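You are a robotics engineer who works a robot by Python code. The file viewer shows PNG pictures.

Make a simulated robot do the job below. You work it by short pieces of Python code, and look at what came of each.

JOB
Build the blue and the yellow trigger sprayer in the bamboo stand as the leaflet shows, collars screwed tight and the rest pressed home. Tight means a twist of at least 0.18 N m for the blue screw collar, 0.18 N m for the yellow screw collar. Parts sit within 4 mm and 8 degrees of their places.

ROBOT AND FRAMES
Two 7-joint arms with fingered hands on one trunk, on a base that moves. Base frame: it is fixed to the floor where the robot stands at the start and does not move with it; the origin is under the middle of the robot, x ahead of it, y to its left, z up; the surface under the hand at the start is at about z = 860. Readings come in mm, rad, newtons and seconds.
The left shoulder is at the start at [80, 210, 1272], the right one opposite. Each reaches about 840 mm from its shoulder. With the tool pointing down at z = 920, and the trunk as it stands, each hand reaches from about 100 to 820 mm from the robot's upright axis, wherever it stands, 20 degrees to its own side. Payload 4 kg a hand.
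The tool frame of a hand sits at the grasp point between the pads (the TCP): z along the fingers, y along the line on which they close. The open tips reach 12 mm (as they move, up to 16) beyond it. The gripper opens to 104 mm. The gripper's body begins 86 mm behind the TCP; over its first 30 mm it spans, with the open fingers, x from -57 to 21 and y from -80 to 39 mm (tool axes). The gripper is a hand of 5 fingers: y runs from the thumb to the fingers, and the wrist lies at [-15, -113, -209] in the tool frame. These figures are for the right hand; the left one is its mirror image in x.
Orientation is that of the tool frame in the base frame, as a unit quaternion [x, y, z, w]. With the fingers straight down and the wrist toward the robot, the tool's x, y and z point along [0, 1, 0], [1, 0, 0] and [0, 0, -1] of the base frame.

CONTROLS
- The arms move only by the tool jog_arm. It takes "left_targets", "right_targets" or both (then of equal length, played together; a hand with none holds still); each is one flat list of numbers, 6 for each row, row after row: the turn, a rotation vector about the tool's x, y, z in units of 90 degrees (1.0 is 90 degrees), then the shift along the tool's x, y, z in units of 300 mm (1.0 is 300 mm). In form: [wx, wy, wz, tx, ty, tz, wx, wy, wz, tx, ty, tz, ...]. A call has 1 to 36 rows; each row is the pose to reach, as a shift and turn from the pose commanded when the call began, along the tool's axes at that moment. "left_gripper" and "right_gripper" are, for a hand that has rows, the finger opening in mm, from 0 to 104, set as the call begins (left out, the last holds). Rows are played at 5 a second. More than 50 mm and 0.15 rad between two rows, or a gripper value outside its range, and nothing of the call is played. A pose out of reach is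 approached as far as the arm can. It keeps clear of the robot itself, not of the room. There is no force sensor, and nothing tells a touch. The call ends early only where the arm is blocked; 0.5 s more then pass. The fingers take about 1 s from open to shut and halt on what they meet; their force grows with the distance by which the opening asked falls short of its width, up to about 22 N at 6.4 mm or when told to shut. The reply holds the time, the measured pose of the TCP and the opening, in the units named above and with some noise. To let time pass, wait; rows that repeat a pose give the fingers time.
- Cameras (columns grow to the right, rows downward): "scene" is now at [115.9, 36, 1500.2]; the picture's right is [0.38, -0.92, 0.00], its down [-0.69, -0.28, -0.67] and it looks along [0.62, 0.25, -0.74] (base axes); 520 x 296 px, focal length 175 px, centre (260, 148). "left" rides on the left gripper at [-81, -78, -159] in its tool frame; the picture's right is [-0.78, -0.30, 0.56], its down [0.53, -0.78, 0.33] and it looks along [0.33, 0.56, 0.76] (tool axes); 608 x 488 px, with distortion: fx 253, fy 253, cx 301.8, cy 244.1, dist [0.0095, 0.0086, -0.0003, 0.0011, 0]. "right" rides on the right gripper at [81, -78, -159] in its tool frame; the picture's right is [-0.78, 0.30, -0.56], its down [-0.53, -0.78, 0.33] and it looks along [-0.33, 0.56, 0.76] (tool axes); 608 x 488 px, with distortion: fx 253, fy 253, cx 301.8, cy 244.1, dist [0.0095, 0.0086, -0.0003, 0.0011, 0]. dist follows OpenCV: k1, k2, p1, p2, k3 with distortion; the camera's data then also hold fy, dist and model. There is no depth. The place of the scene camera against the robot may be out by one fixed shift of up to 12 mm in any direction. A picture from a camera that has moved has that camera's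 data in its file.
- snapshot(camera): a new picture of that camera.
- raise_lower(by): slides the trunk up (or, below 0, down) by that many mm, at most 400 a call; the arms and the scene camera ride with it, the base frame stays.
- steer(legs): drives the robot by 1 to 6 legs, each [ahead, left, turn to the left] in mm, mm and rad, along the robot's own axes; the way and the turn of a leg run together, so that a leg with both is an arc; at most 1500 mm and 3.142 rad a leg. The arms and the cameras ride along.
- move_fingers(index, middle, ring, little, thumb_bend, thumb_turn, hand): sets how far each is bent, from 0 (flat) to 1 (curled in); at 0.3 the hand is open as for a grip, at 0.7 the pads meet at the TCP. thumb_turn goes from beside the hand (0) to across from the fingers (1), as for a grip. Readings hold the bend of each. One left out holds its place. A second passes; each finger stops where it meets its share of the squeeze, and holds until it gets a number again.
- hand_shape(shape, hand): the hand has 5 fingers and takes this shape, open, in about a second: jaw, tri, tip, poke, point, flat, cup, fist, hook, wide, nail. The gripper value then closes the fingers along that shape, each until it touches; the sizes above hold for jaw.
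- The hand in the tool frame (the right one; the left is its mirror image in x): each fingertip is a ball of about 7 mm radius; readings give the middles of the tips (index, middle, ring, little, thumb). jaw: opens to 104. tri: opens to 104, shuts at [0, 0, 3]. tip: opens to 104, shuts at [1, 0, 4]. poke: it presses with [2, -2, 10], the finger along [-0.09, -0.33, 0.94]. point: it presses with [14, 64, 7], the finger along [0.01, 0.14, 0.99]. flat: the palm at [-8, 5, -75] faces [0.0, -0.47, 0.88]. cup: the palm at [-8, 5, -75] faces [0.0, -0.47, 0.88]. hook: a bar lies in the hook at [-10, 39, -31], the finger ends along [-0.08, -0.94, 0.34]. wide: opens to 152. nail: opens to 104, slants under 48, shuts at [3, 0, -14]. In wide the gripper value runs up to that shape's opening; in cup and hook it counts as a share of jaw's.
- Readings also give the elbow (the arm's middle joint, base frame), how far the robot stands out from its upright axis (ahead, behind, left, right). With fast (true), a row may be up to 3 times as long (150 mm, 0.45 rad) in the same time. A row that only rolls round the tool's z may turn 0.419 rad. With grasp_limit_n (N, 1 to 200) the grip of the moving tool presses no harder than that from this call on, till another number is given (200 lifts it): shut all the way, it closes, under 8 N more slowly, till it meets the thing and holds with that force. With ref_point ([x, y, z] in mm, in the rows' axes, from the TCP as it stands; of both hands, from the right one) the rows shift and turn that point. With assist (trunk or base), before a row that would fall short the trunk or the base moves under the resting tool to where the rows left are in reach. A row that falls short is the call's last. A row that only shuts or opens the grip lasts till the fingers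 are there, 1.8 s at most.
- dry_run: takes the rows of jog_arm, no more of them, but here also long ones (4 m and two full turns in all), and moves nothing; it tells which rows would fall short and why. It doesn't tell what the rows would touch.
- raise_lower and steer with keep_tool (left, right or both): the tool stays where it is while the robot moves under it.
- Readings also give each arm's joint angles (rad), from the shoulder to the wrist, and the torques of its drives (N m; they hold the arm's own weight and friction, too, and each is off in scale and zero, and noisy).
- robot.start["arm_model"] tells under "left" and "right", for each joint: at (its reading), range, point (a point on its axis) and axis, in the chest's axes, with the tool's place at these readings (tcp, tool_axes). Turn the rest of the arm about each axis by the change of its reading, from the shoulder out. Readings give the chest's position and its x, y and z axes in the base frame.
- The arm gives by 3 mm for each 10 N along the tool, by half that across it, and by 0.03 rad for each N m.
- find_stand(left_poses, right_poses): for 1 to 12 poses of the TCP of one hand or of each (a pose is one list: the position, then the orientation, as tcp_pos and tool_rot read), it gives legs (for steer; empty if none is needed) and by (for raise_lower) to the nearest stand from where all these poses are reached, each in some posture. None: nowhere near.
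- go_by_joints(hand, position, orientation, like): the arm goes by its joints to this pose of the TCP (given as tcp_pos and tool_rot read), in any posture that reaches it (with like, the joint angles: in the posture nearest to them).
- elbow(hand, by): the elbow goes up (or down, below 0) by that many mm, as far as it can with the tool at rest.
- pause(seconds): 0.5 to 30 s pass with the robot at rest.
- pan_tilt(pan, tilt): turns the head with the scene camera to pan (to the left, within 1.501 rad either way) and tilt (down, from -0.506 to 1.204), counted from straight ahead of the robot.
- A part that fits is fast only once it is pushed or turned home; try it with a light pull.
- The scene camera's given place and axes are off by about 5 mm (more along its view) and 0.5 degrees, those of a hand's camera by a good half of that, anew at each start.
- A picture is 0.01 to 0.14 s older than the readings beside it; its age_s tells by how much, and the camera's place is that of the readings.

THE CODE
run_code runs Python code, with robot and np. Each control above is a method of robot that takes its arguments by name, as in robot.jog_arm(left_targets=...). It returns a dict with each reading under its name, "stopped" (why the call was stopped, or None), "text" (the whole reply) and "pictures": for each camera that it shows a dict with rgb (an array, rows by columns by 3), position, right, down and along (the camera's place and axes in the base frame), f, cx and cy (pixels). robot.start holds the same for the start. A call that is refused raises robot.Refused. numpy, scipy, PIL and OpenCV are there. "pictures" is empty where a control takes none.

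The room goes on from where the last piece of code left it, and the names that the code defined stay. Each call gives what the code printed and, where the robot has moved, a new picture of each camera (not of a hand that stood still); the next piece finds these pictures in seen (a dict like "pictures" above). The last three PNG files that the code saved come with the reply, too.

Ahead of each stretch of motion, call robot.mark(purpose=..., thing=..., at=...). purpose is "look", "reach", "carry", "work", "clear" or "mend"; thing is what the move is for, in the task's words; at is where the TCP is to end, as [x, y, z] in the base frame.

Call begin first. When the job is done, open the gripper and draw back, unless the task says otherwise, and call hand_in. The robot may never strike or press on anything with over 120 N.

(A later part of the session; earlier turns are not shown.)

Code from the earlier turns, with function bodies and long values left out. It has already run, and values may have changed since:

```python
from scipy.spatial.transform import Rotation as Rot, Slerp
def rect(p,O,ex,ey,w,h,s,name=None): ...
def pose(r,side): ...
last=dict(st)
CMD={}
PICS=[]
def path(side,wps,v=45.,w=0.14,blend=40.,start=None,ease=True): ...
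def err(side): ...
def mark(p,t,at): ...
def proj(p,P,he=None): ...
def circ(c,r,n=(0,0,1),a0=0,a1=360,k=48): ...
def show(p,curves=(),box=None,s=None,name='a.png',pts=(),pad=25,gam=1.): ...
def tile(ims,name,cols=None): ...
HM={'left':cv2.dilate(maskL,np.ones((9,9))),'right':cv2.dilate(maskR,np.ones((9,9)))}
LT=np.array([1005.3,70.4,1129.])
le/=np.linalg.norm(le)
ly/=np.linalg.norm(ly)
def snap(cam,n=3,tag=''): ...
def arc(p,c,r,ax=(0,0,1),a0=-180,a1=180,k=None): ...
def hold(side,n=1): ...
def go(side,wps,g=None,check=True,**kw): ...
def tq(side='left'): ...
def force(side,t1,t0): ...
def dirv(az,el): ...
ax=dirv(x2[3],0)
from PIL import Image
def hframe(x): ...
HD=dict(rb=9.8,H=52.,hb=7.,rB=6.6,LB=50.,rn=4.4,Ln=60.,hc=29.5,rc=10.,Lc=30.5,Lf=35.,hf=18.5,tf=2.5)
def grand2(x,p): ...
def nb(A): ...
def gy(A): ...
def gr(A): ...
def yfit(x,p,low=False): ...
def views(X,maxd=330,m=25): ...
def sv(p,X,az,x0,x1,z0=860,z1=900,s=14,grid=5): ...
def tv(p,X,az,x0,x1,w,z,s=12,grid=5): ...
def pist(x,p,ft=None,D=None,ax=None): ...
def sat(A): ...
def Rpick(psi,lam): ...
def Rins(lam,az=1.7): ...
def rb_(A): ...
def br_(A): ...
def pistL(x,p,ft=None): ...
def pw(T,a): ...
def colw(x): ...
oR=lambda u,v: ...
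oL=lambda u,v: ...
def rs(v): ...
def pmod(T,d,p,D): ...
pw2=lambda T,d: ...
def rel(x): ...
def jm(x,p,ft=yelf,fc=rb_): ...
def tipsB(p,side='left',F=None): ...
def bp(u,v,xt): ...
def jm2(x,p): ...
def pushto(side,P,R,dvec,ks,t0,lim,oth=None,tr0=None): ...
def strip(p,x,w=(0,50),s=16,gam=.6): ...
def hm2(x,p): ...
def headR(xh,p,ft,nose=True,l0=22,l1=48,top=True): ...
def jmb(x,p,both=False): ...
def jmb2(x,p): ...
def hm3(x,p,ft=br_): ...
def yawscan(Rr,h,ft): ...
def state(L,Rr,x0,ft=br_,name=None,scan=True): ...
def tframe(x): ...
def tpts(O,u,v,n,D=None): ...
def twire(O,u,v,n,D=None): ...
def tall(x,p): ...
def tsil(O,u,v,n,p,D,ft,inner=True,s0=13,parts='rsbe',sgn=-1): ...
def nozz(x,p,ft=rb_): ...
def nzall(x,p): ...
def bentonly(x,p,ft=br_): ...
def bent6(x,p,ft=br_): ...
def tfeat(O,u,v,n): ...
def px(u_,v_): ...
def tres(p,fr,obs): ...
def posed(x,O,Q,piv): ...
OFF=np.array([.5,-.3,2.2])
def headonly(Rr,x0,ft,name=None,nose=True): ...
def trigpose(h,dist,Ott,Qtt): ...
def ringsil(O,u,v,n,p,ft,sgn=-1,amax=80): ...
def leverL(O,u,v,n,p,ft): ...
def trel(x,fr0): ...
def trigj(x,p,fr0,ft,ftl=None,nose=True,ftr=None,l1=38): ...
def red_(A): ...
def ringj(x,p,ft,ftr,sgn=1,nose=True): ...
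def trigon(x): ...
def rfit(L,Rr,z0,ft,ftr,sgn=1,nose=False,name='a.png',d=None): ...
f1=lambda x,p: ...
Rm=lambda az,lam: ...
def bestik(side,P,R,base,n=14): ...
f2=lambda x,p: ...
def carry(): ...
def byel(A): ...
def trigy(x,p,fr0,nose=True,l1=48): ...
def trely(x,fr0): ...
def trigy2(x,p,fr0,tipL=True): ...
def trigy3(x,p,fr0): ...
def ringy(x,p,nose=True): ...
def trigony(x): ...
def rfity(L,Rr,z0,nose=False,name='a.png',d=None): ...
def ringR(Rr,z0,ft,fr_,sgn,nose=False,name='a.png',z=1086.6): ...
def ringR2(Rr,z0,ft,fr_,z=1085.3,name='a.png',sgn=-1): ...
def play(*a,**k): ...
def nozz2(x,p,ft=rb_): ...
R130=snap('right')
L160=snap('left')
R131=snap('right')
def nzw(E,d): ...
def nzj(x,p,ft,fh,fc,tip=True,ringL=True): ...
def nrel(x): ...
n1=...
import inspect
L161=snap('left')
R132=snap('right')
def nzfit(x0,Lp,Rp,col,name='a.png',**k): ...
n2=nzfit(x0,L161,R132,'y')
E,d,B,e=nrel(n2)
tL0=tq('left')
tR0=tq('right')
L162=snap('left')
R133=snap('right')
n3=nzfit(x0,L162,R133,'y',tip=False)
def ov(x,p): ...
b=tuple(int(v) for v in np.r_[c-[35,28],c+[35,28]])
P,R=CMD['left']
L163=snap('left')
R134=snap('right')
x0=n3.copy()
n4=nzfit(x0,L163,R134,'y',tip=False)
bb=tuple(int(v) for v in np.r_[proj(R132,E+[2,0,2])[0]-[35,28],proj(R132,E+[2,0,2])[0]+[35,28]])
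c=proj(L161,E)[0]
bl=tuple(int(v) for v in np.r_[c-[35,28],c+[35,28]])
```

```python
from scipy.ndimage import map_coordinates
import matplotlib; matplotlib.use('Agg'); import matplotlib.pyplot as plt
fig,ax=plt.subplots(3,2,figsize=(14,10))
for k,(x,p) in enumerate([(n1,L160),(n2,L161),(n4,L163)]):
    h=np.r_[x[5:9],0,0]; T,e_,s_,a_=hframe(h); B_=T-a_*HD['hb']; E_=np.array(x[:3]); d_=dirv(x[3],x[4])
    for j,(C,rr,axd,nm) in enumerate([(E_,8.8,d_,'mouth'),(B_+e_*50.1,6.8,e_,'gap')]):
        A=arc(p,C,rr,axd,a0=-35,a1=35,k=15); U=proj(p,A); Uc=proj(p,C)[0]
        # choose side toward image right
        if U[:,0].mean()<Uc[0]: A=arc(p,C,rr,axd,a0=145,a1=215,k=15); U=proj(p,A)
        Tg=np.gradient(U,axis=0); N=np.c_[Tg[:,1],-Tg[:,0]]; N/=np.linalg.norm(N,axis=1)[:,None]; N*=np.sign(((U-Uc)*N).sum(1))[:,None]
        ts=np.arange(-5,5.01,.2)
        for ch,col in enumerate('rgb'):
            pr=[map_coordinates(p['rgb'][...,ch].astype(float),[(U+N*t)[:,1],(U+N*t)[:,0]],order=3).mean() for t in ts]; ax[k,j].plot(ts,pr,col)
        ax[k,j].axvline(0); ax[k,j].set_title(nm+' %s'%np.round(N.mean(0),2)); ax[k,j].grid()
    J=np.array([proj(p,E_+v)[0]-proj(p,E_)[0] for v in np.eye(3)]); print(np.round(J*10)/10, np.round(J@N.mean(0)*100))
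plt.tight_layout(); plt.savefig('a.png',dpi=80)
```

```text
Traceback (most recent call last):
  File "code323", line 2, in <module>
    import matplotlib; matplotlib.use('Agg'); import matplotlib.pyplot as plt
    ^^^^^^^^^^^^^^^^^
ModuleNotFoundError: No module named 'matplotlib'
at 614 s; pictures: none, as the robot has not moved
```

```python
from scipy.ndimage import map_coordinates
def prof(p,C,rr,axd,a=35,ts=np.arange(-3,3.01,.5)):
    A=arc(p,C,rr,axd,a0=-a,a1=a,k=15); U=proj(p,A); Uc=proj(p,C)[0]
    Tg=np.gradient(U,axis=0); N=np.c_[Tg[:,1],-Tg[:,0]]; N/=np.linalg.norm(N,axis=1)[:,None]; N*=np.sign(((U-Uc)*N).sum(1))[:,None]
    return N.mean(0),np.array([[map_coordinates(p['rgb'][...,ch].astype(float),[(U+N*t)[:,1],(U+N*t)[:,0]],order=3).mean() for t in ts] for ch in range(3)])
print(np.arange(-3,3.01,.5))
for k,(x,p) in enumerate([(n1,L160),(n2,L161),(n4,L163)]):
    h=np.r_[x[5:9],0,0]; T,e_,s_,a_=hframe(h); B_=T-a_*HD['hb']; E_=np.array(x[:3]); d_=dirv(x[3],x[4])
    for j,(C,rr,axd,nm) in enumerate([(E_,8.8,d_,'mouth'),(B_+e_*50.1,6.8,e_,'gap')]):
        N,pr=prof(p,C,rr,axd); print(k,nm,N); print(' lum',pr.mean(0).round().astype(int)); print(' r-g',(pr[0]-pr[1]).round().astype(int)); print(' r-b',(pr[0]-pr[2]).round().astype(int))
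    J=np.array([proj(p,E_+v)[0]-proj(p,E_)[0] for v in np.eye(3)]); print('px/mm x100',np.round(J@N*100))
```

```text
[-3.  -2.5 -2.  -1.5 -1.  -0.5  0.   0.5  1.   1.5  2.   2.5  3. ]
0 mouth [0.9 0.4]
 lum [ 75  76  76  75  80  94 108 115 115 112 108 104 103]
 r-g [32 32 32 32 31 29 27 24 24 24 24 25 25]
 r-b [71 72 73 74 74 74 72 71 71 72 73 74 74]
0 gap [0.9 0.3]
 lum [67 72 74 70 60 52 54 68 81 85 84 87 90]
 r-g [22 21 20 20 21 23 26 30 33 36 38 40 41]
 r-b [ 59  57  56  56  59  64  73  85  97 107 114 118 119]
px/mm x100 [ 62.  72. -69.]
1 mouth [0.9 0.4]
 lum [68 68 68 69 70 70 67 63 61 63 62 60 57]
 r-g [29 30 30 29 28 27 25 23 21 20 19 19 18]
 r-b [65 66 66 66 64 62 58 55 52 50 49 48 47]
1 gap [0.9 0.3]
 lum [50 54 56 53 48 42 43 55 69 74 73 71 71]
 r-g [15 14 14 15 16 18 22 26 29 31 33 34 35]
 r-b [ 42  41  41  43  47  54  64  75  85  94  99 102 104]
px/mm x100 [ 65.  73. -67.]
2 mouth [0.8 0.5]
 lum [69 70 69 71 74 72 66 59 57 59 59 56 52]
 r-g [27 27 28 27 26 25 22 20 18 17 16 17 18]
 r-b [60 61 62 61 60 57 52 47 44 42 42 44 48]
2 gap [0.9 0.3]
 lum [49 46 48 48 43 37 42 56 66 68 66 66 66]
 r-g [22 18 16 16 16 18 21 24 26 29 30 31 32]
 r-b [53 46 43 43 45 51 59 69 78 85 90 93 95]
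px/mm x100 [ 65.  72. -67.]
at 614 s; pictures: none, as the robot has not moved
```

```python
P,R=CMD['left']
mark('carry','yellow nozzle',P+[3.5,-1,1.1])
r=go('left',[(P+[-.8,-1.2,1.1],None),(P+[3.5,-1.0,1.1],None)],v=2,blend=.5)
print(force('left',tq('left'),tL0),force('right',tq('right'),tR0),err('right'))
L164=snap('left'); R135=snap('right')
x0=n4.copy(); x0[:3]+=[2,-1,1]
n5=nzfit(x0,L164,R135,'y',tip=False); nrel(n5)
tile([show(R135,[],box=bb,s=11,name=None,gam=.8),show(L164,[],box=bl,s=11,name=None,gam=.55)],'b.png')
```

```text
left at [ 627.3 -153.3 1076.9] err [-2.1  0.2  0.1] [-0.4  0.1  0.1] open 7.9
[ 5.2 -2.4  0.6] [-1.2 -0.   0.1] (array([ 1.9,  1.8, -1.5]), array([0.1, 0.1, 0.1]))
fit [ 640.6 -152.1 1078.8    3.8    5.2  698.6 -149.6 1083.5  183.4   -0.6    0.2    2.5] sd [0.8 0.6 0.8 2.2 2.5 0.9 0.3 0.2 0.3 0.9 0.6 1. ] med 0.14 n 153
nozzle mouth rel barrel axis (in,left,up) [-58.1   1.    1.3] tilt (left,up) [0.4 5.2]
at 615 s; pictures: scene, a.png, b.png
```

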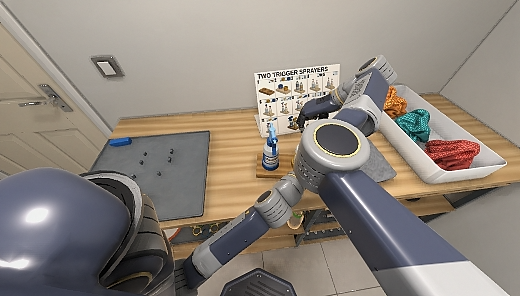

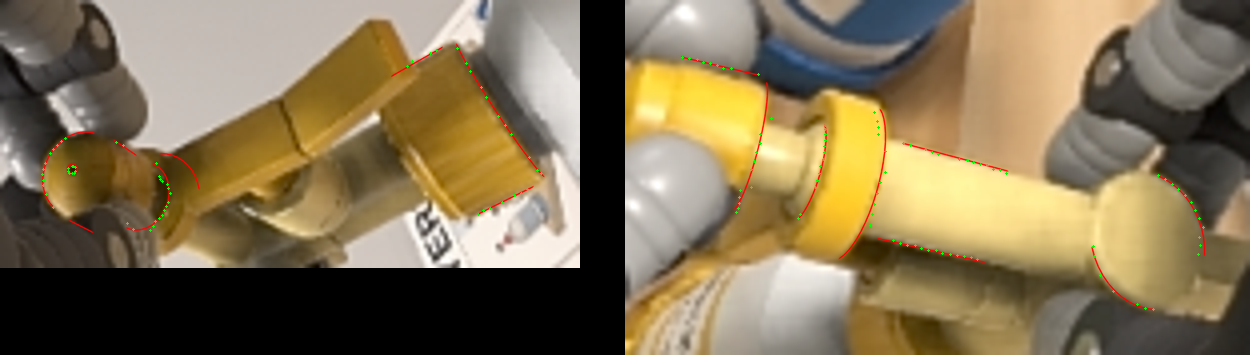

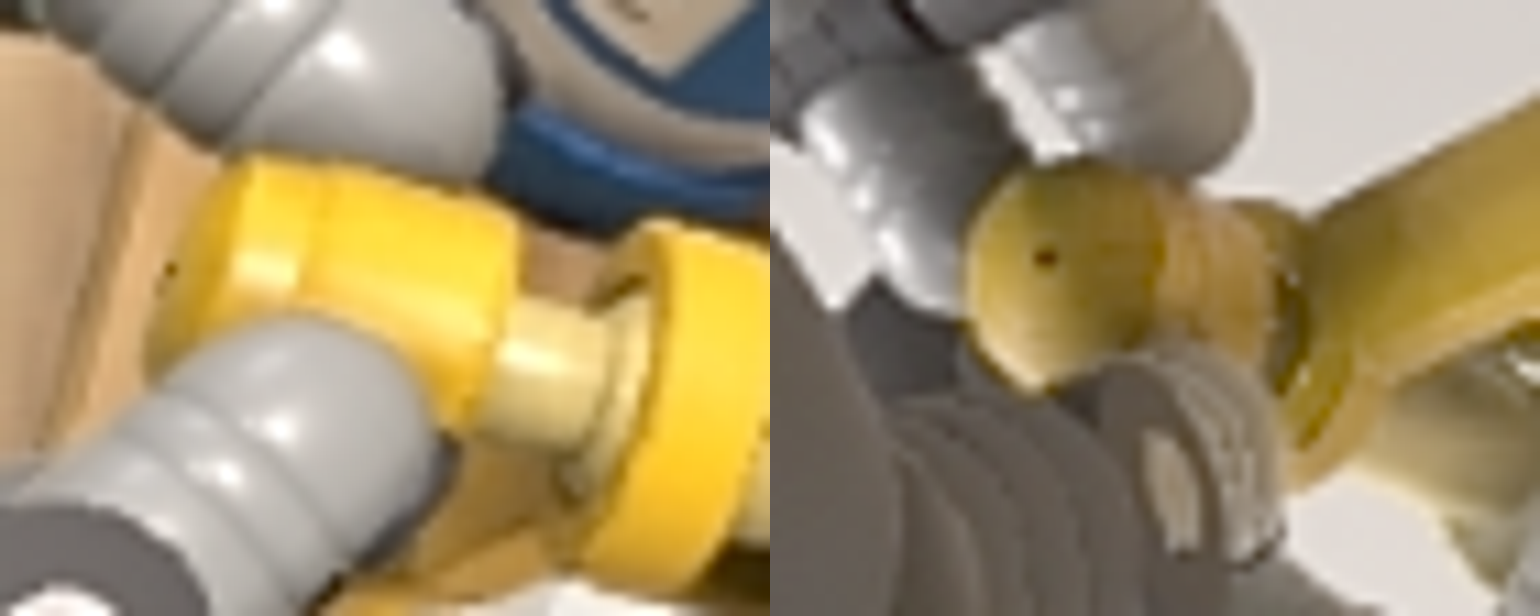

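```python
P,R=CMD['left']
mark('carry','yellow nozzle',P+[7,-.2,0])
r=go('left',[(P+[7,-.2,-.1],None)],v=2.5)
print(force('left',tq('left'),tL0),force('right',tq('right'),tR0),err('right'))
L165=snap('left'); R136=snap('right')
x0=n5.copy(); x0[:3]+=[5,-.5,0]
n6=nzfit(x0,L165,R136,'y',tip=False,ringL=False); nrel(n6)
tile([show(R136,[],box=bb,s=11,name=None,gam=.8),show(L165,[],box=bl,s=11,name=None,gam=.55)],'b.png')
```

```text
left at [ 631.3 -155.1 1077.8] err [-5.1 -1.4  1.1] [-0.2 -0.1 -0.3] open 8.1
[14.1 -2.9 -0.6] [-5.5 -0.9 -0.1] (array([ 3.7,  2.5, -1. ]), array([ 0.1, -0. ,  0.1]))
fit [ 643.4 -153.2 1080.1    2.3    5.7  699.6 -148.9 1084.8  185.2    0.3   -0.1    0.8] sd [1.8 1.1 1.1 2.  2.5 2.  0.7 0.2 0.5 2.  0.8 1.2] med 0.17 n 153
nozzle mouth rel barrel axis (in,left,up) [-56.5   0.9   1.3] tilt (left,up) [-3.   5.7]
at 616 s; pictures: scene, left, a.png, b.png
```

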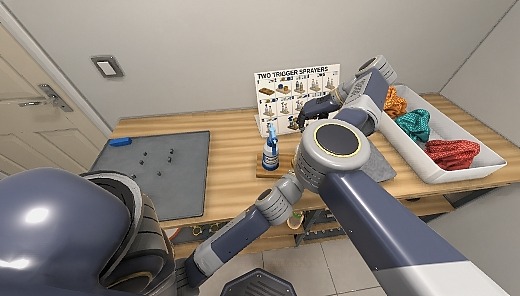

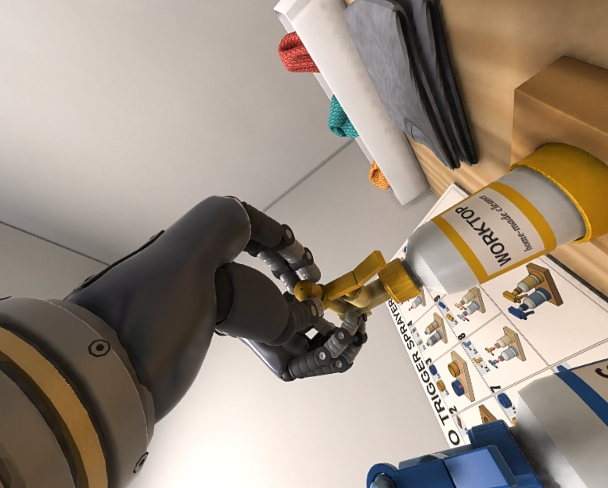

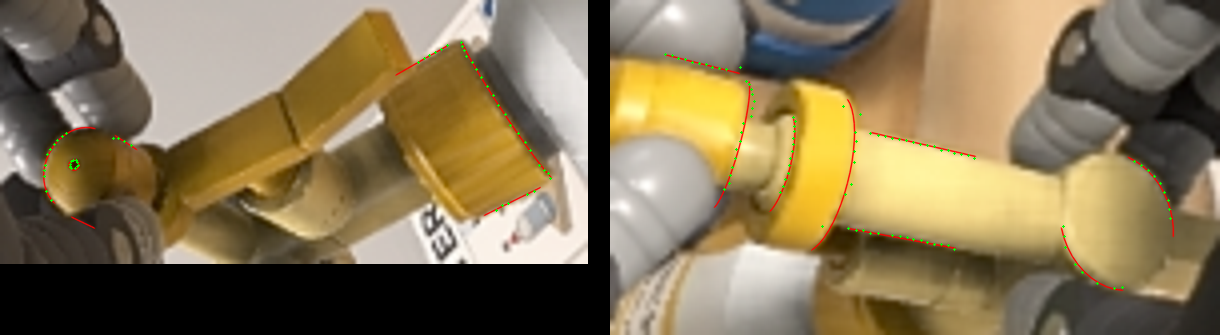

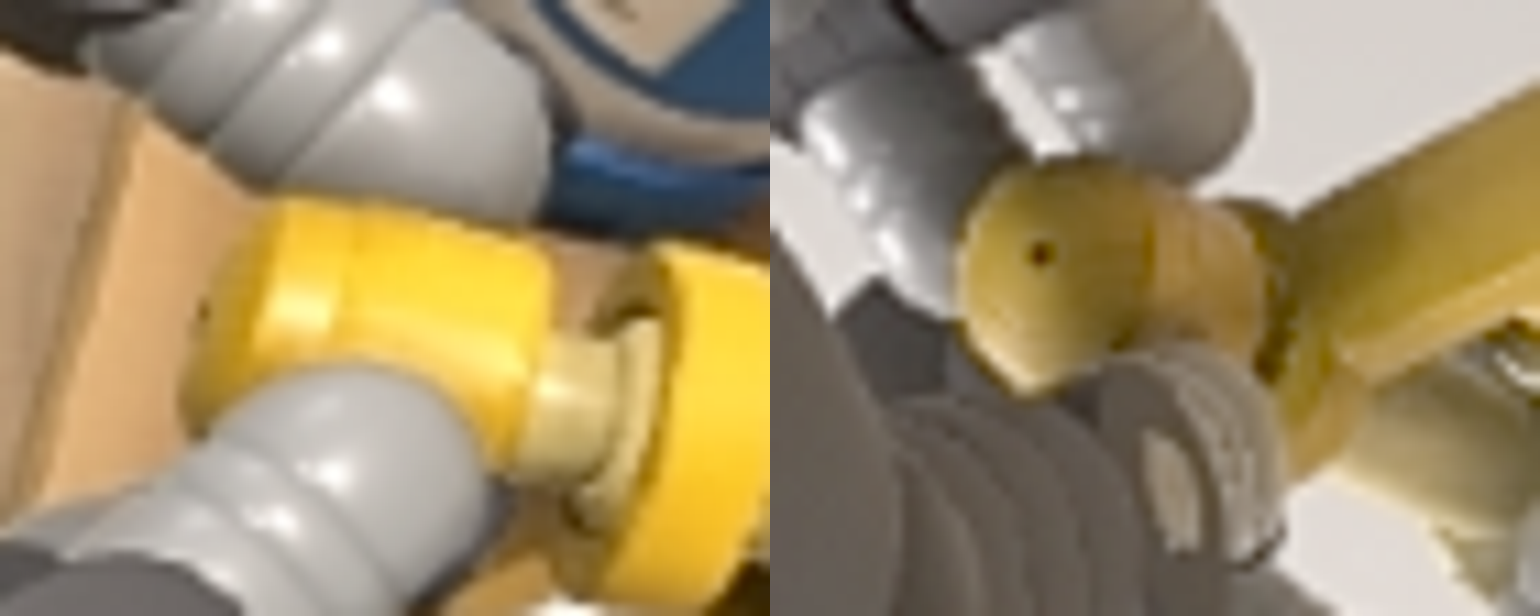

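```python
import os,glob
print(sorted((os.path.basename(f)) for f in glob.glob('*.png'))[:80])
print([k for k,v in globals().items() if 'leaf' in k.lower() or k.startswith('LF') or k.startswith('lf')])
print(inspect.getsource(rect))
print(len(PICS))
```

```text
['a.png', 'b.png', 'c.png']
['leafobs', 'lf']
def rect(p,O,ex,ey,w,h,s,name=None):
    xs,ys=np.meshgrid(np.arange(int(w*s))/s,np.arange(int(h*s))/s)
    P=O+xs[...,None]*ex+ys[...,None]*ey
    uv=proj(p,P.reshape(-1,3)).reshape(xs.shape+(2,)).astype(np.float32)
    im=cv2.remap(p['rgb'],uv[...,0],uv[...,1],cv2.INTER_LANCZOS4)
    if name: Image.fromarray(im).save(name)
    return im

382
at 616 s; pictures: none, as the robot has not moved
```

```python
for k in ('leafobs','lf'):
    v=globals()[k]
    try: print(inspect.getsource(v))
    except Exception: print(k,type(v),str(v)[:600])
print(views([890,-80,930],maxd=330)[:200])
```

```text
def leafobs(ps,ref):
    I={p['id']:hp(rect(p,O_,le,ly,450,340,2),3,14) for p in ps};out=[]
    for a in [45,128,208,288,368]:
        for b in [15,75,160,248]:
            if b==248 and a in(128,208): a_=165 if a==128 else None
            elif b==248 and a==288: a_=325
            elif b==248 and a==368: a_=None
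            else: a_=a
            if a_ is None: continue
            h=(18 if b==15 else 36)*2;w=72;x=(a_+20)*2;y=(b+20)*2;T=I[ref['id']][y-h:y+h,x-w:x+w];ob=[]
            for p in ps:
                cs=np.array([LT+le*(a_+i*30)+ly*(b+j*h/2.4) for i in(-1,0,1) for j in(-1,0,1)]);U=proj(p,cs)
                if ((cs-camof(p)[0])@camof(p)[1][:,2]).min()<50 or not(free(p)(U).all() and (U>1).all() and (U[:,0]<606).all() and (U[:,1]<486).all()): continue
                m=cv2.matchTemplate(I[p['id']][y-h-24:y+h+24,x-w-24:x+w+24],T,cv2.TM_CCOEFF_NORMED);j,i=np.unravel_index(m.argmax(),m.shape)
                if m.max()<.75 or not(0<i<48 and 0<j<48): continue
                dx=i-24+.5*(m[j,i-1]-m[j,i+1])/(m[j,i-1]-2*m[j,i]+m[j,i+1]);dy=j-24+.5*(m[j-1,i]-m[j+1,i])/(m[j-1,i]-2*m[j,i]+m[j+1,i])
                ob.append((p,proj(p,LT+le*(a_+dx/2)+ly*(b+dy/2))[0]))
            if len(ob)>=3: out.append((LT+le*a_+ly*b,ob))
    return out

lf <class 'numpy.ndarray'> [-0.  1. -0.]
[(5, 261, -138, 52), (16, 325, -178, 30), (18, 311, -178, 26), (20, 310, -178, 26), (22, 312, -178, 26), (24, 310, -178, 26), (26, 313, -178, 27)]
at 616 s; pictures: none, as the robot has not moved
```

```python
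print(LT,le,ly)
def best(X):
    o=[]
    for p in PICS:
        if p['cam']=='scene': continue
        d=X-p['position']
        if d@p['along']<30: continue
        U=proj(p,np.array([X,X+le*10,X+ly*10]))
        if not((U[0]>30).all() and U[0,0]<578 and U[0,1]<458): continue
        if HM[p['cam']][int(U[0,1]),int(U[0,0])]: continue
        s=np.linalg.svd(np.array([U[1]-U[0],U[2]-U[0]]))[1]/10
        o.append((round(float(s[1]),2),round(float(s[0]),2),p['id'],p))
    return sorted(o,key=lambda a:-a[0])
for (a,b) in [(128,160),(208,160),(288,160),(368,160),(165,248),(325,248)]:
    print(a,b,[o[:3] for o in best(LT+le*a+ly*b)[:8]])
```

```text
[1005.3   70.4 1129. ] [ 0.3 -1.   0. ] [-0.4 -0.1 -0.9]
128 160 [(0.99, 1.08, 5), (0.98, 1.48, 157), (0.96, 1.44, 149), (0.91, 1.34, 147), (0.9, 1.14, 7), (0.86, 1.08, 18), (0.86, 1.09, 20), (0.86, 1.08, 24)]
208 160 [(1.04, 1.65, 7), (0.98, 1.06, 5), (0.77, 1.01, 16), (0.77, 0.98, 190), (0.74, 0.92, 188), (0.71, 0.89, 32), (0.71, 0.97, 254), (0.71, 0.97, 256)]
288 160 [(0.95, 1.08, 5), (0.81, 1.2, 188), (0.76, 1.1, 186), (0.71, 1.05, 250), (0.71, 1.06, 344), (0.7, 1.0, 337), (0.7, 1.05, 342), (0.69, 0.97, 339)]
368 160 [(0.91, 1.12, 5), (0.64, 0.81, 64), (0.64, 0.8, 114), (0.64, 0.8, 120), (0.64, 0.8, 127), (0.64, 0.8, 130), (0.64, 0.8, 132), (0.64, 0.8, 134)]
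165 248 [(1.09, 1.31, 5), (0.84, 1.34, 165), (0.83, 1.32, 157), (0.82, 1.32, 149), (0.78, 1.24, 147), (0.74, 0.88, 18), (0.74, 0.88, 20), (0.74, 0.87, 22)]
325 248 [(1.04, 1.34, 5), (0.74, 1.15, 190), (0.71, 1.08, 188), (0.69, 1.04, 342), (0.69, 1.05, 344), (0.67, 1.01, 186), (0.67, 1.02, 340), (0.65, 0.96, 338)]
at 616 s; pictures: none, as the robot has not moved
```

```python
p5=[p for p in PICS if p['id']==5][0]
im=rect(p5,LT+le*0+ly*115,le,ly,410,180,3.6); Image.fromarray(im).save('a.png')
im=rect(p5,LT+le*85+ly*118,le,ly,165,85,9); Image.fromarray(im).save('b.png')
im=rect(p5,LT+le*120+ly*205,le,ly,250,85,6); Image.fromarray(im).save('c.png')
```

```text
at 616 s; pictures: a.png, b.png, c.png
```

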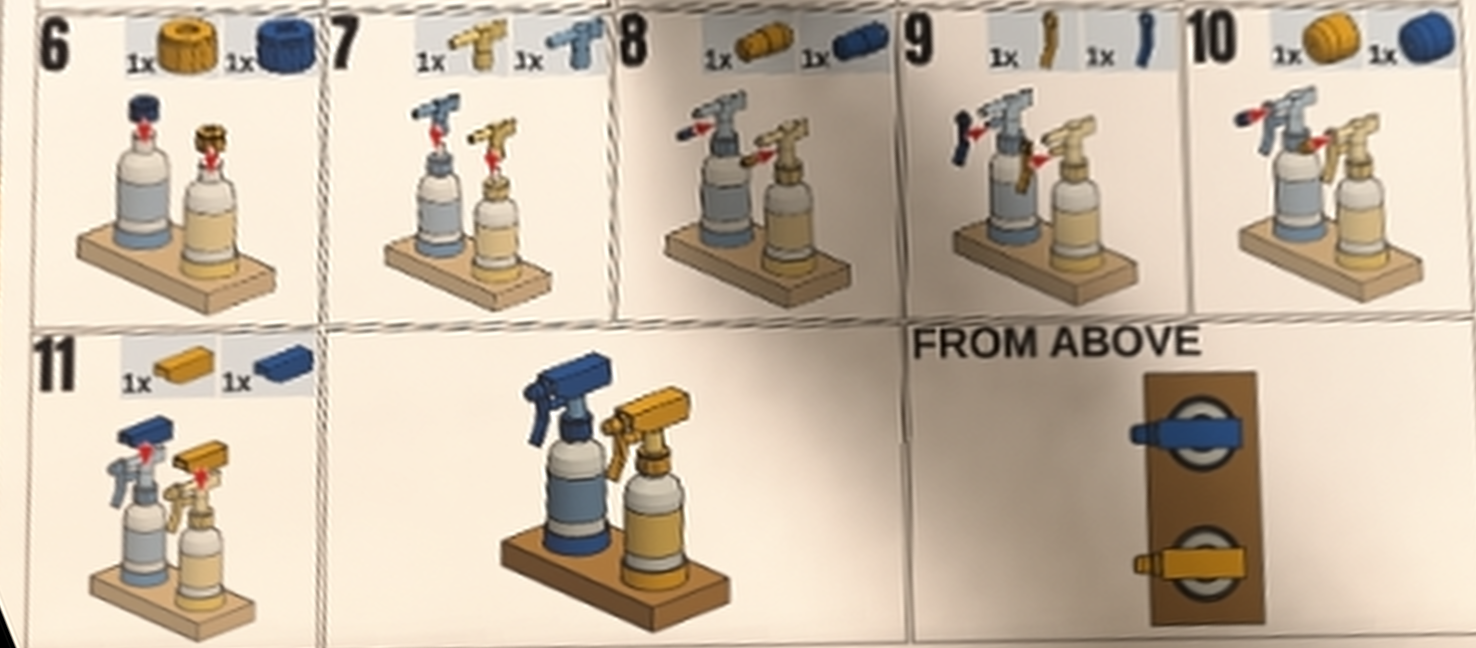

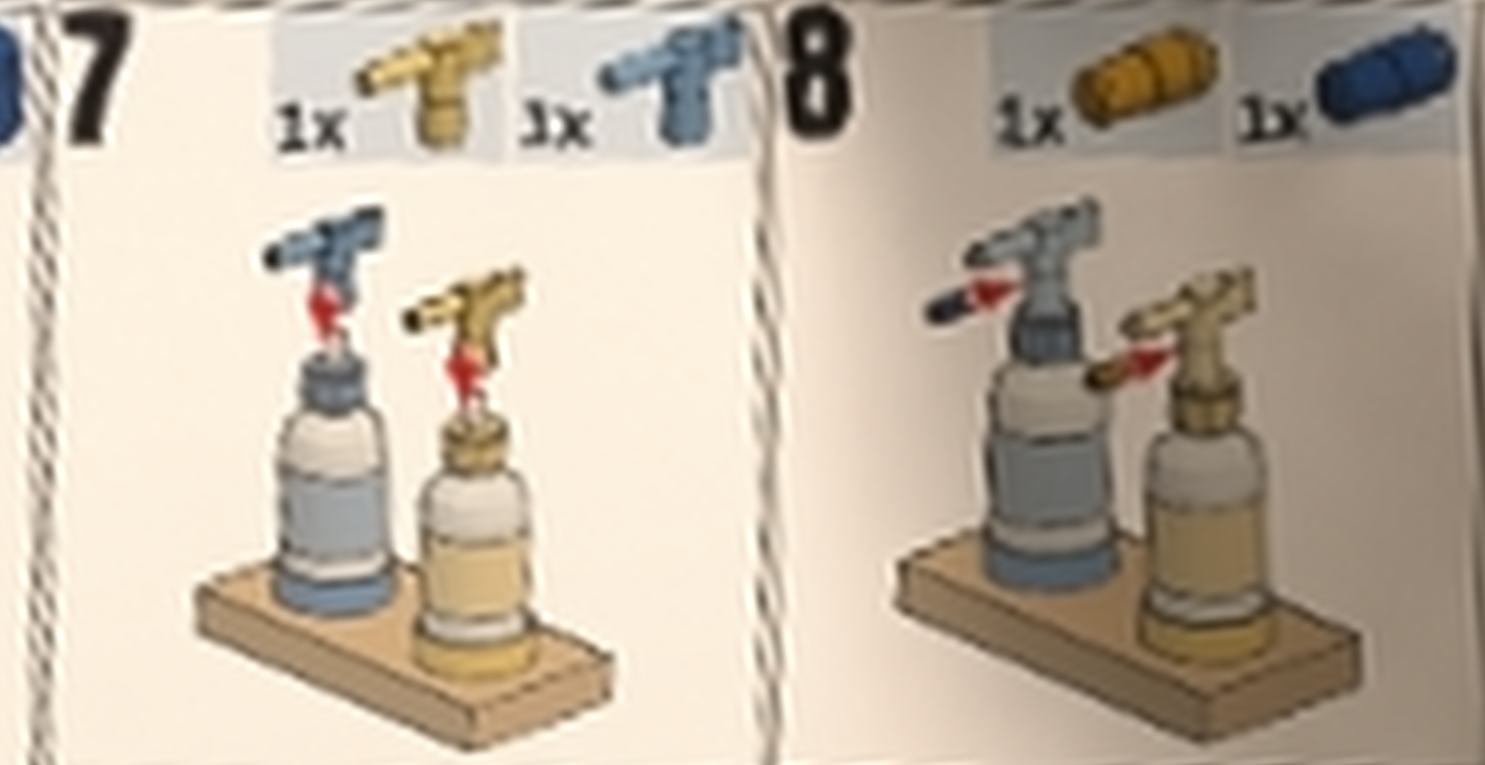

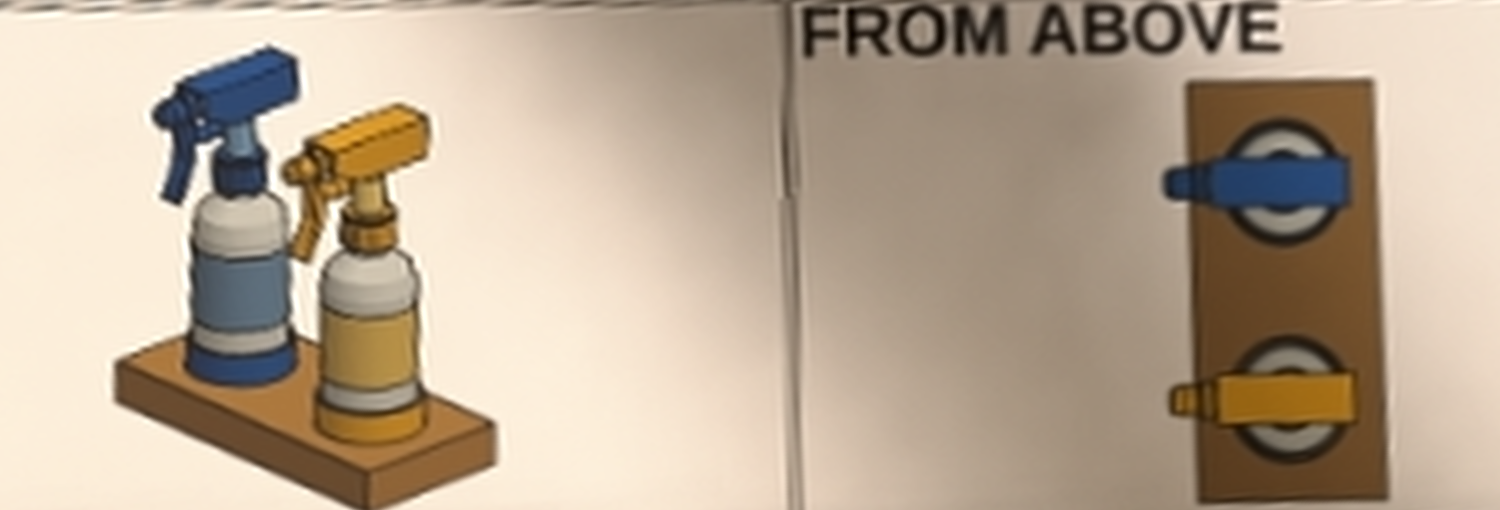

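```python
P,R=CMD['left']
mark('mend','yellow nozzle',P+[-6.5,-1.,0])
r=go('left',[(P+[-5,0,0],None),(P+[-6.5,-1.,0.],None)],v=3,blend=.5)
print(force('left',tq('left'),tL0),force('right',tq('right'),tR0),err('right'))
L166=snap('left'); R137=snap('right')
x0=n6.copy(); x0[:3]+=[-2,1,0]; x0[8]-=1; x0[9:12]=n2[9:12]
n7=nzfit(x0,L166,R137,'y',tip=False,ringL=False); nrel(n7)
tile([show(R137,[],box=bb,s=11,name=None,gam=.8),show(L166,[],box=bl,s=11,name=None,gam=.55)],'b.png')
```

```text
left at [ 628.8 -153.2 1077. ] err [-1.1  1.5  0.3] [-0.2  0.   0.1] open 9.9
[ 3.9 -4.5 -0.2] [-1.2  0.6  1. ] (array([ 1.4,  1.5, -1.4]), array([0. , 0.2, 0.2]))
fit [ 642.8 -152.6 1079.7    3.7    8.   699.  -149.3 1083.9  184.4    0.5    1.    -0.7] sd [1.7 1.  1.2 1.9 3.3 1.9 0.6 0.3 0.5 1.9 0.8 1.2] med 0.19 n 151
nozzle mouth rel barrel axis (in,left,up) [-56.3   1.1   1.8] tilt (left,up) [-0.7  8. ]
at 617 s; pictures: scene, a.png, b.png
```

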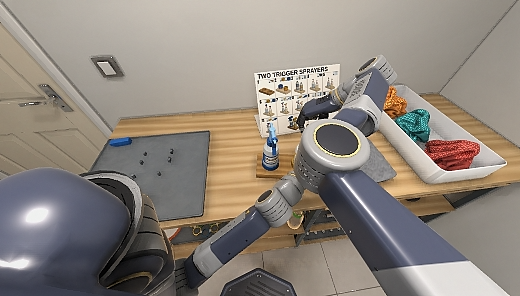

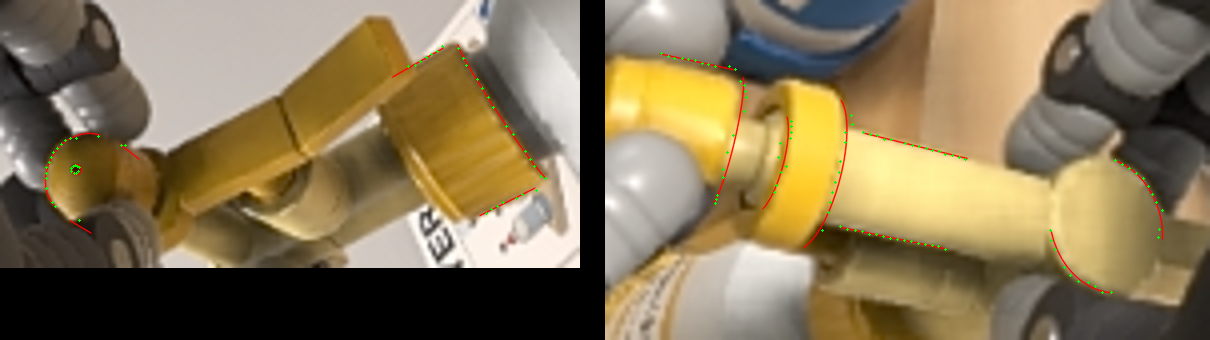

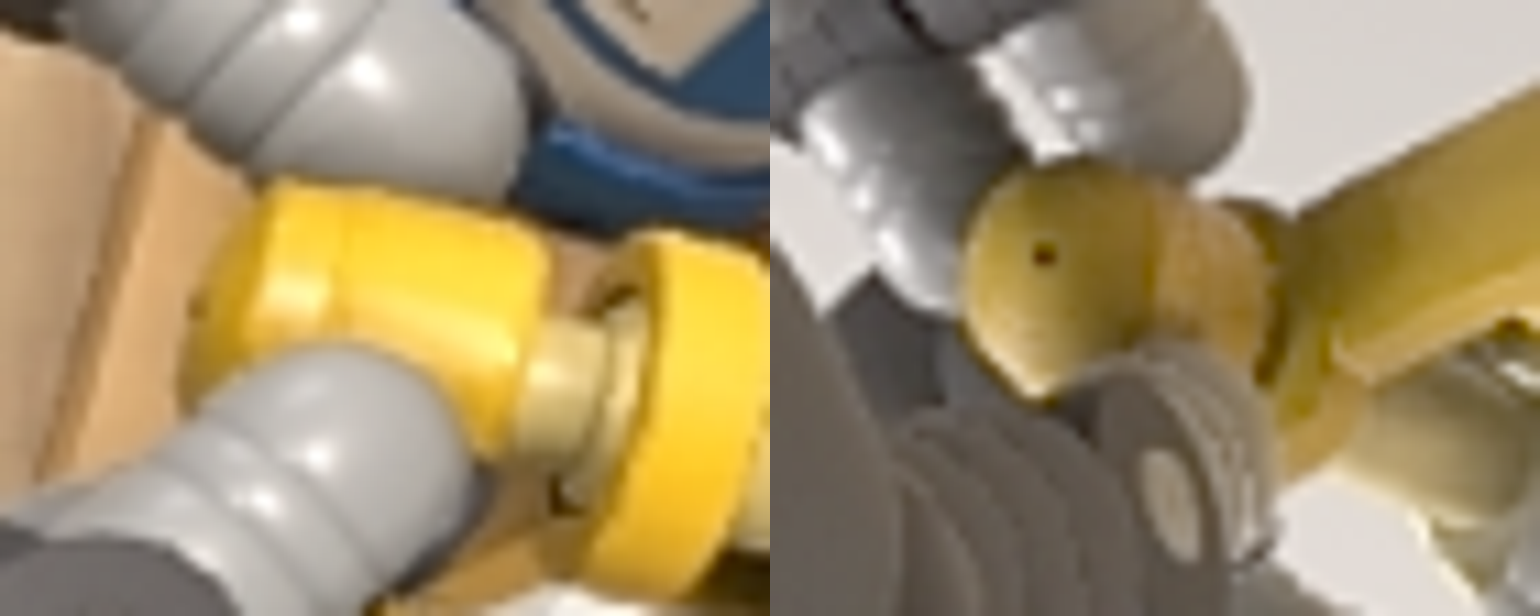

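```python
E,d,B,e=nrel(n7)
P,R=CMD['left']; Pm,Rm_=pose(last,'left')
piv=P+R@np.array([0,-.8,10.])
ax=dirv(92.5,0); Q=Rot.from_rotvec(ax*np.radians(6.)).as_matrix()
print(Q@dirv(3,0))
P2=piv+Q@(P-piv)+np.array([5.5,1.4,-.3])
mark('work','yellow nozzle',P2)
r=go('left',[(P2,Q@R)],v=1.5,w=.03)
print(force('left',tq('left'),tL0),force('right',tq('right'),tR0),err('right'))
L167=snap('left'); R138=snap('right')
x0=n7.copy(); x0[:3]+=[3,-.5,-.5]; x0[4]=2; x0[9:12]=n2[9:12]
n8=nzfit(x0,L167,R138,'y',tip=False,ringL=False); nrel(n8)
tile([show(R138,[],box=bb,s=11,name=None,gam=.8),show(L167,[],box=bl,s=11,name=None,gam=.55)],'b.png')
```

```text
nozzle mouth rel barrel axis (in,left,up) [-56.3   1.1   1.8] tilt (left,up) [-0.7  8. ]
[ 1.   0.1 -0.1]
left at [ 632.1 -155.3 1078.7] err [-3.3 -2.   1.3] [-0.3 -0.1 -0.4] open 10.3
[10.6 -2.4  0.3] [-3.7 -0.1  0.6] (array([ 1.5,  0.9, -0.8]), array([ 0.1, -0. ,  0.1]))
fit [ 644.3 -153.2 1078.8    4.6    0.2  700.5 -149.7 1084.1  184.7   -0.5    0.2    1.3] sd [2.  1.1 1.  2.5 2.9 2.3 0.7 0.2 0.5 2.3 0.9 1.1] med 0.14 n 141
nozzle mouth rel barrel axis (in,left,up) [-56.3   1.1   0.8] tilt (left,up) [-0.1  0.2]
at 618 s; pictures: scene, left, a.png, b.png
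```

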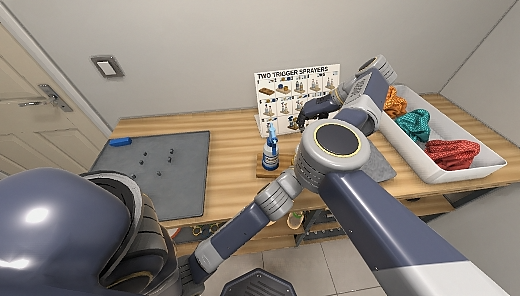

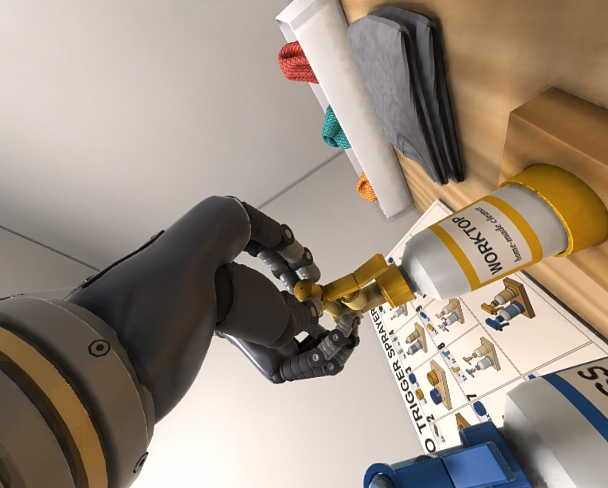

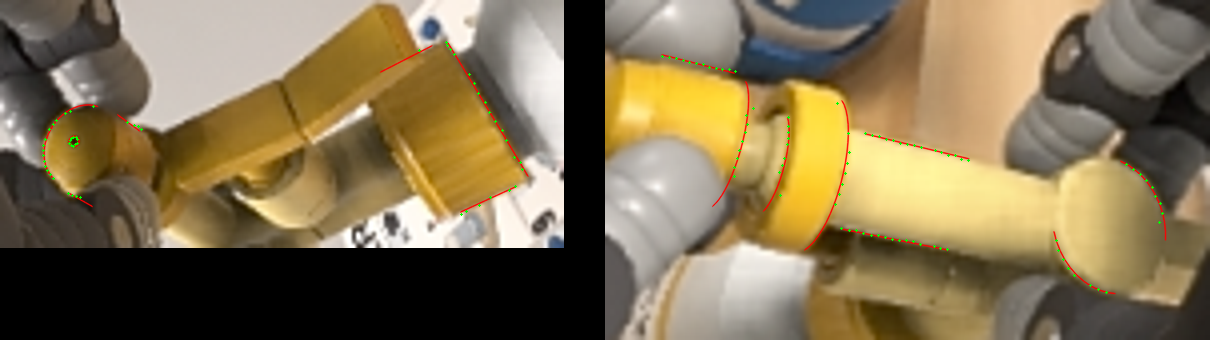

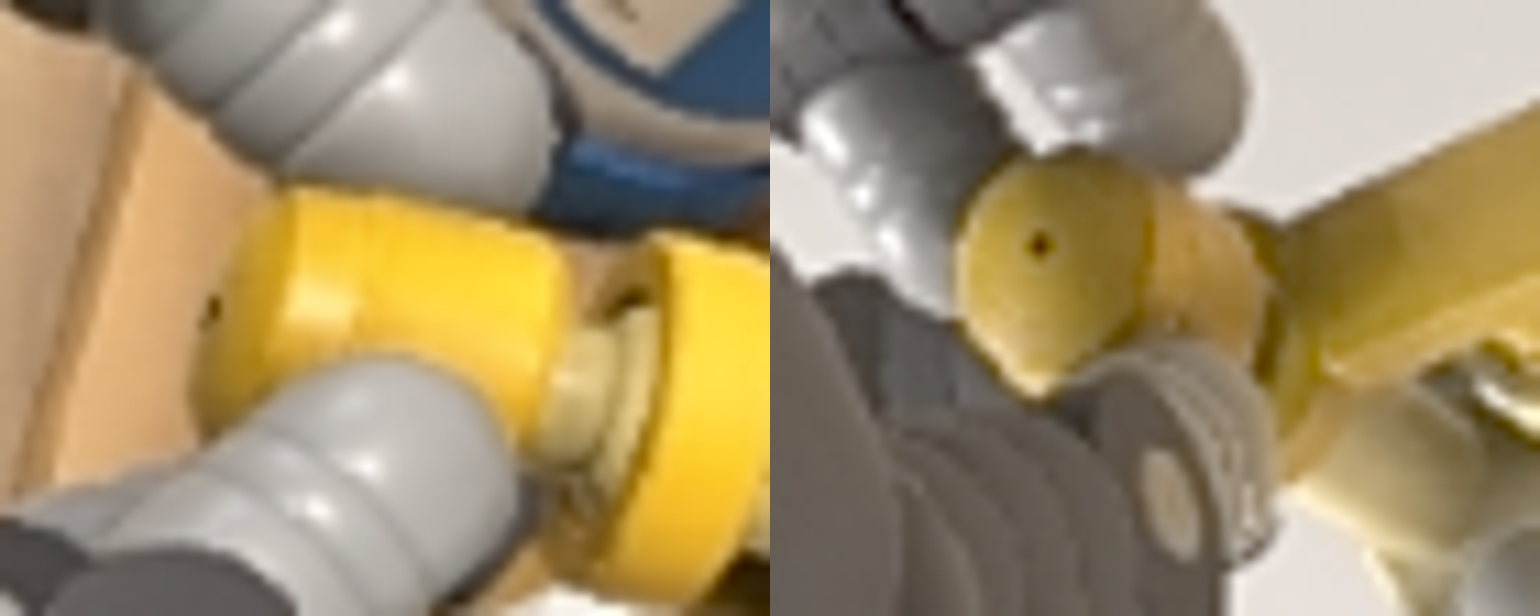

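```python
P,R=CMD['left']; Pr,Rr=CMD['right']
mark('work','yellow nozzle',P+[4.5,1.2,-.6])
r=play(left=hold('left',2),lg=0,grasp_limit_n=200)
pl=path('left',[(P+[4.5,1.4,-.8],None)],v=1.5); n=len(pl)
pr=[(Pr+np.array([-2,0,0.])*(i+1)/n,Rr) for i in range(n)]
r=play(left=pl,right=pr)
print(force('left',tq('left'),tL0),force('right',tq('right'),tR0),err('right'))
L168=snap('left'); R139=snap('right')
x0=n8.copy(); x0[:3]+=[1.5,0,0]; x0[9:12]=n2[9:12]
n9=nzfit(x0,L168,R139,'y',tip=False,ringL=False); nrel(n9)
tile([show(R139,[],box=bb,s=11,name=None,gam=.8),show(L168,[],box=bl,s=11,name=None,gam=.55)],'b.png')
```

```text
left at [ 633.  -154.2 1079.3] err [-2.4 -0.9  1.9] [-0.3 -0.1 -0.2] open 8.9
left at [ 633.8 -152.5 1077.5] err [-6.1 -0.6  0.9] [-0.2 -0.1 -0.5] open 8.9
right at [ 698.8 -148.9 1077.6] err [ 3.4  1.9 -0.9] [ 0.2 -0.4  0.2] open 10.4
[15.9 -2.  -0.9] [-8.2 -0.7  0.5] (array([ 3.4,  1.9, -0.9]), array([ 0.2, -0.4,  0.2]))
fit [ 645.6 -152.1 1079.4    4.     0.9  701.2 -149.2 1083.9  183.6   -0.7    0.2    0.6] sd [1.3 0.8 0.8 2.2 2.6 1.5 0.5 0.3 0.5 1.5 0.8 1.2] med 0.19 n 145
nozzle mouth rel barrel axis (in,left,up) [-55.6   0.6   1.5] tilt (left,up) [0.4 0.9]
at 620 s; pictures: scene, a.png, b.png
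```

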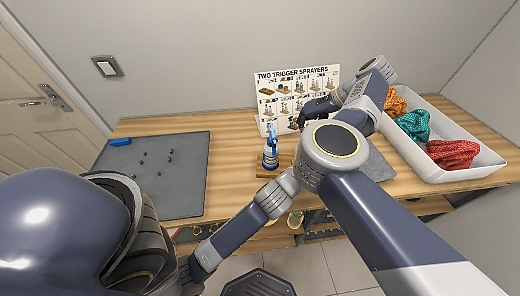

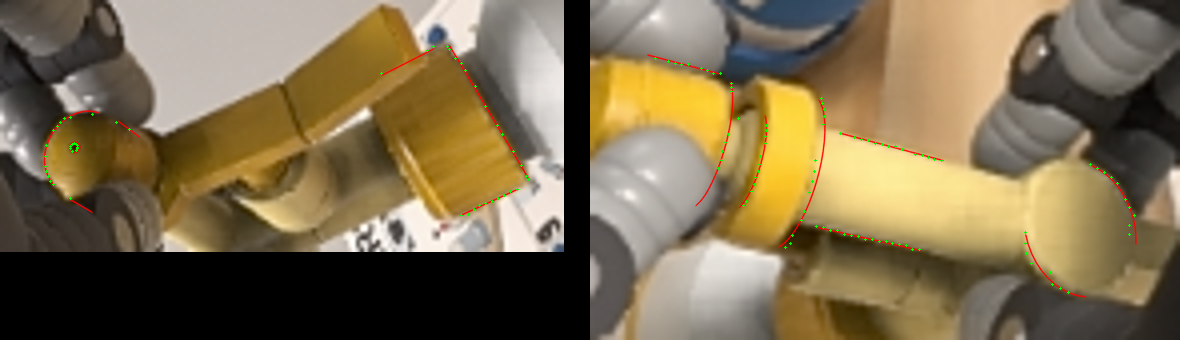

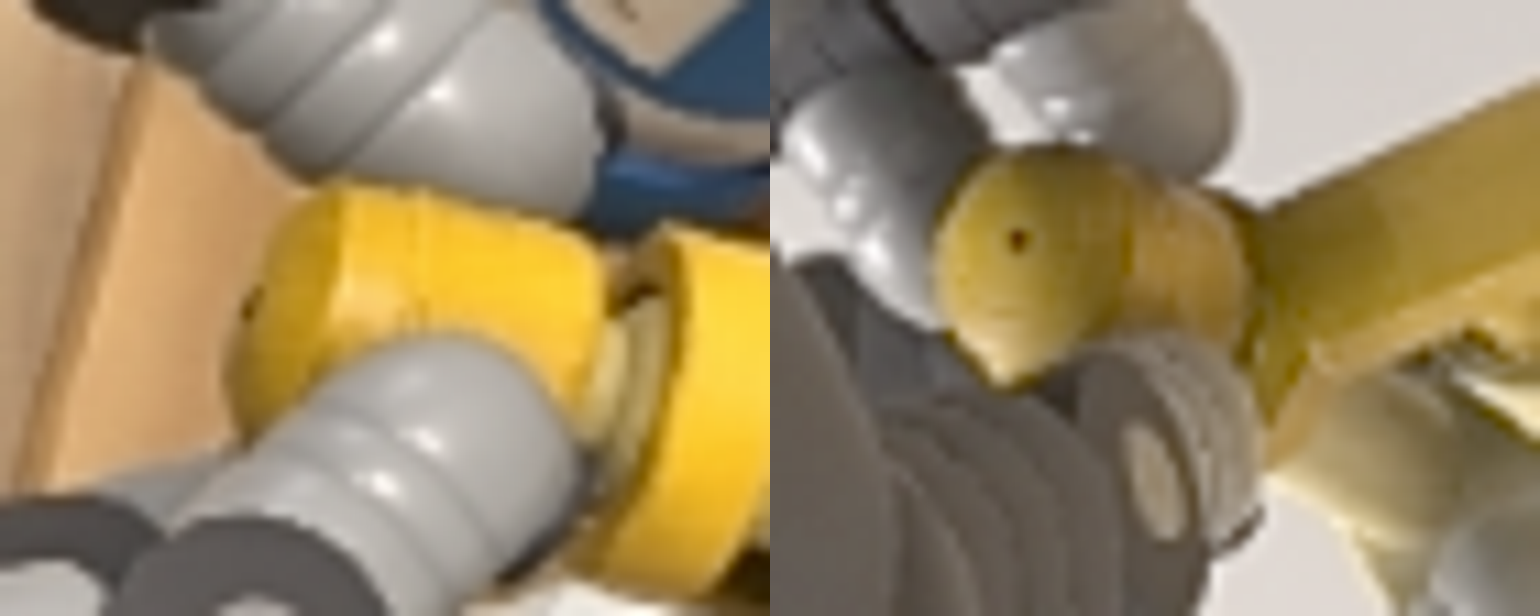

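```python
P,R=CMD['left']; Pr,Rr=CMD['right']
mark('work','yellow nozzle',P+[4,0.8,-.8])
pl=path('left',[(P+[4,0.8,-.9],None)],v=1.5); n=len(pl)
pr=[(Pr+np.array([-1.5,0,0.])*(i+1)/n,Rr) for i in range(n)]
r=play(left=pl,right=pr)
print(force('left',tq('left'),tL0),force('right',tq('right'),tR0),err('right'))
L169=snap('left'); R140=snap('right')
x0=n9.copy(); x0[:3]+=[2,0,0]; x0[9:12]=n2[9:12]
n10=nzfit(x0,L169,R140,'y',tip=False,ringL=False); nrel(n10)
tile([show(R140,[],box=bb,s=11,name=None,gam=.8),show(L169,[],box=bl,s=11,name=None,gam=.55)],'b.png')
```

```text
left at [ 636.8 -152.6 1077.8] err [-7.1 -1.5  2.1] [-0.4 -0.1 -0.6] open 8.9
right at [ 699.5 -150.2 1078.5] err [5.6 0.6 0. ] [ 0.2 -0.4  0.2] open 10.4
[16.9 -0.1 -1.7] [-10.9  -0.7   1.9] (array([5.6, 0.6, 0. ]), array([ 0.2, -0.4,  0.2]))
fit [ 647.7 -151.7 1080.4    1.7    1.3  701.5 -149.5 1085.5  182.9   -1.    -0.5   -0.1] sd [1.2 0.8 0.9 2.5 2.7 1.3 0.4 0.2 0.5 1.3 0.7 1.1] med 0.16 n 136
nozzle mouth rel barrel axis (in,left,up) [-53.8   0.5   0.9] tilt (left,up) [-1.2  1.3]
at 621 s; pictures: scene, left, a.png, b.png
```

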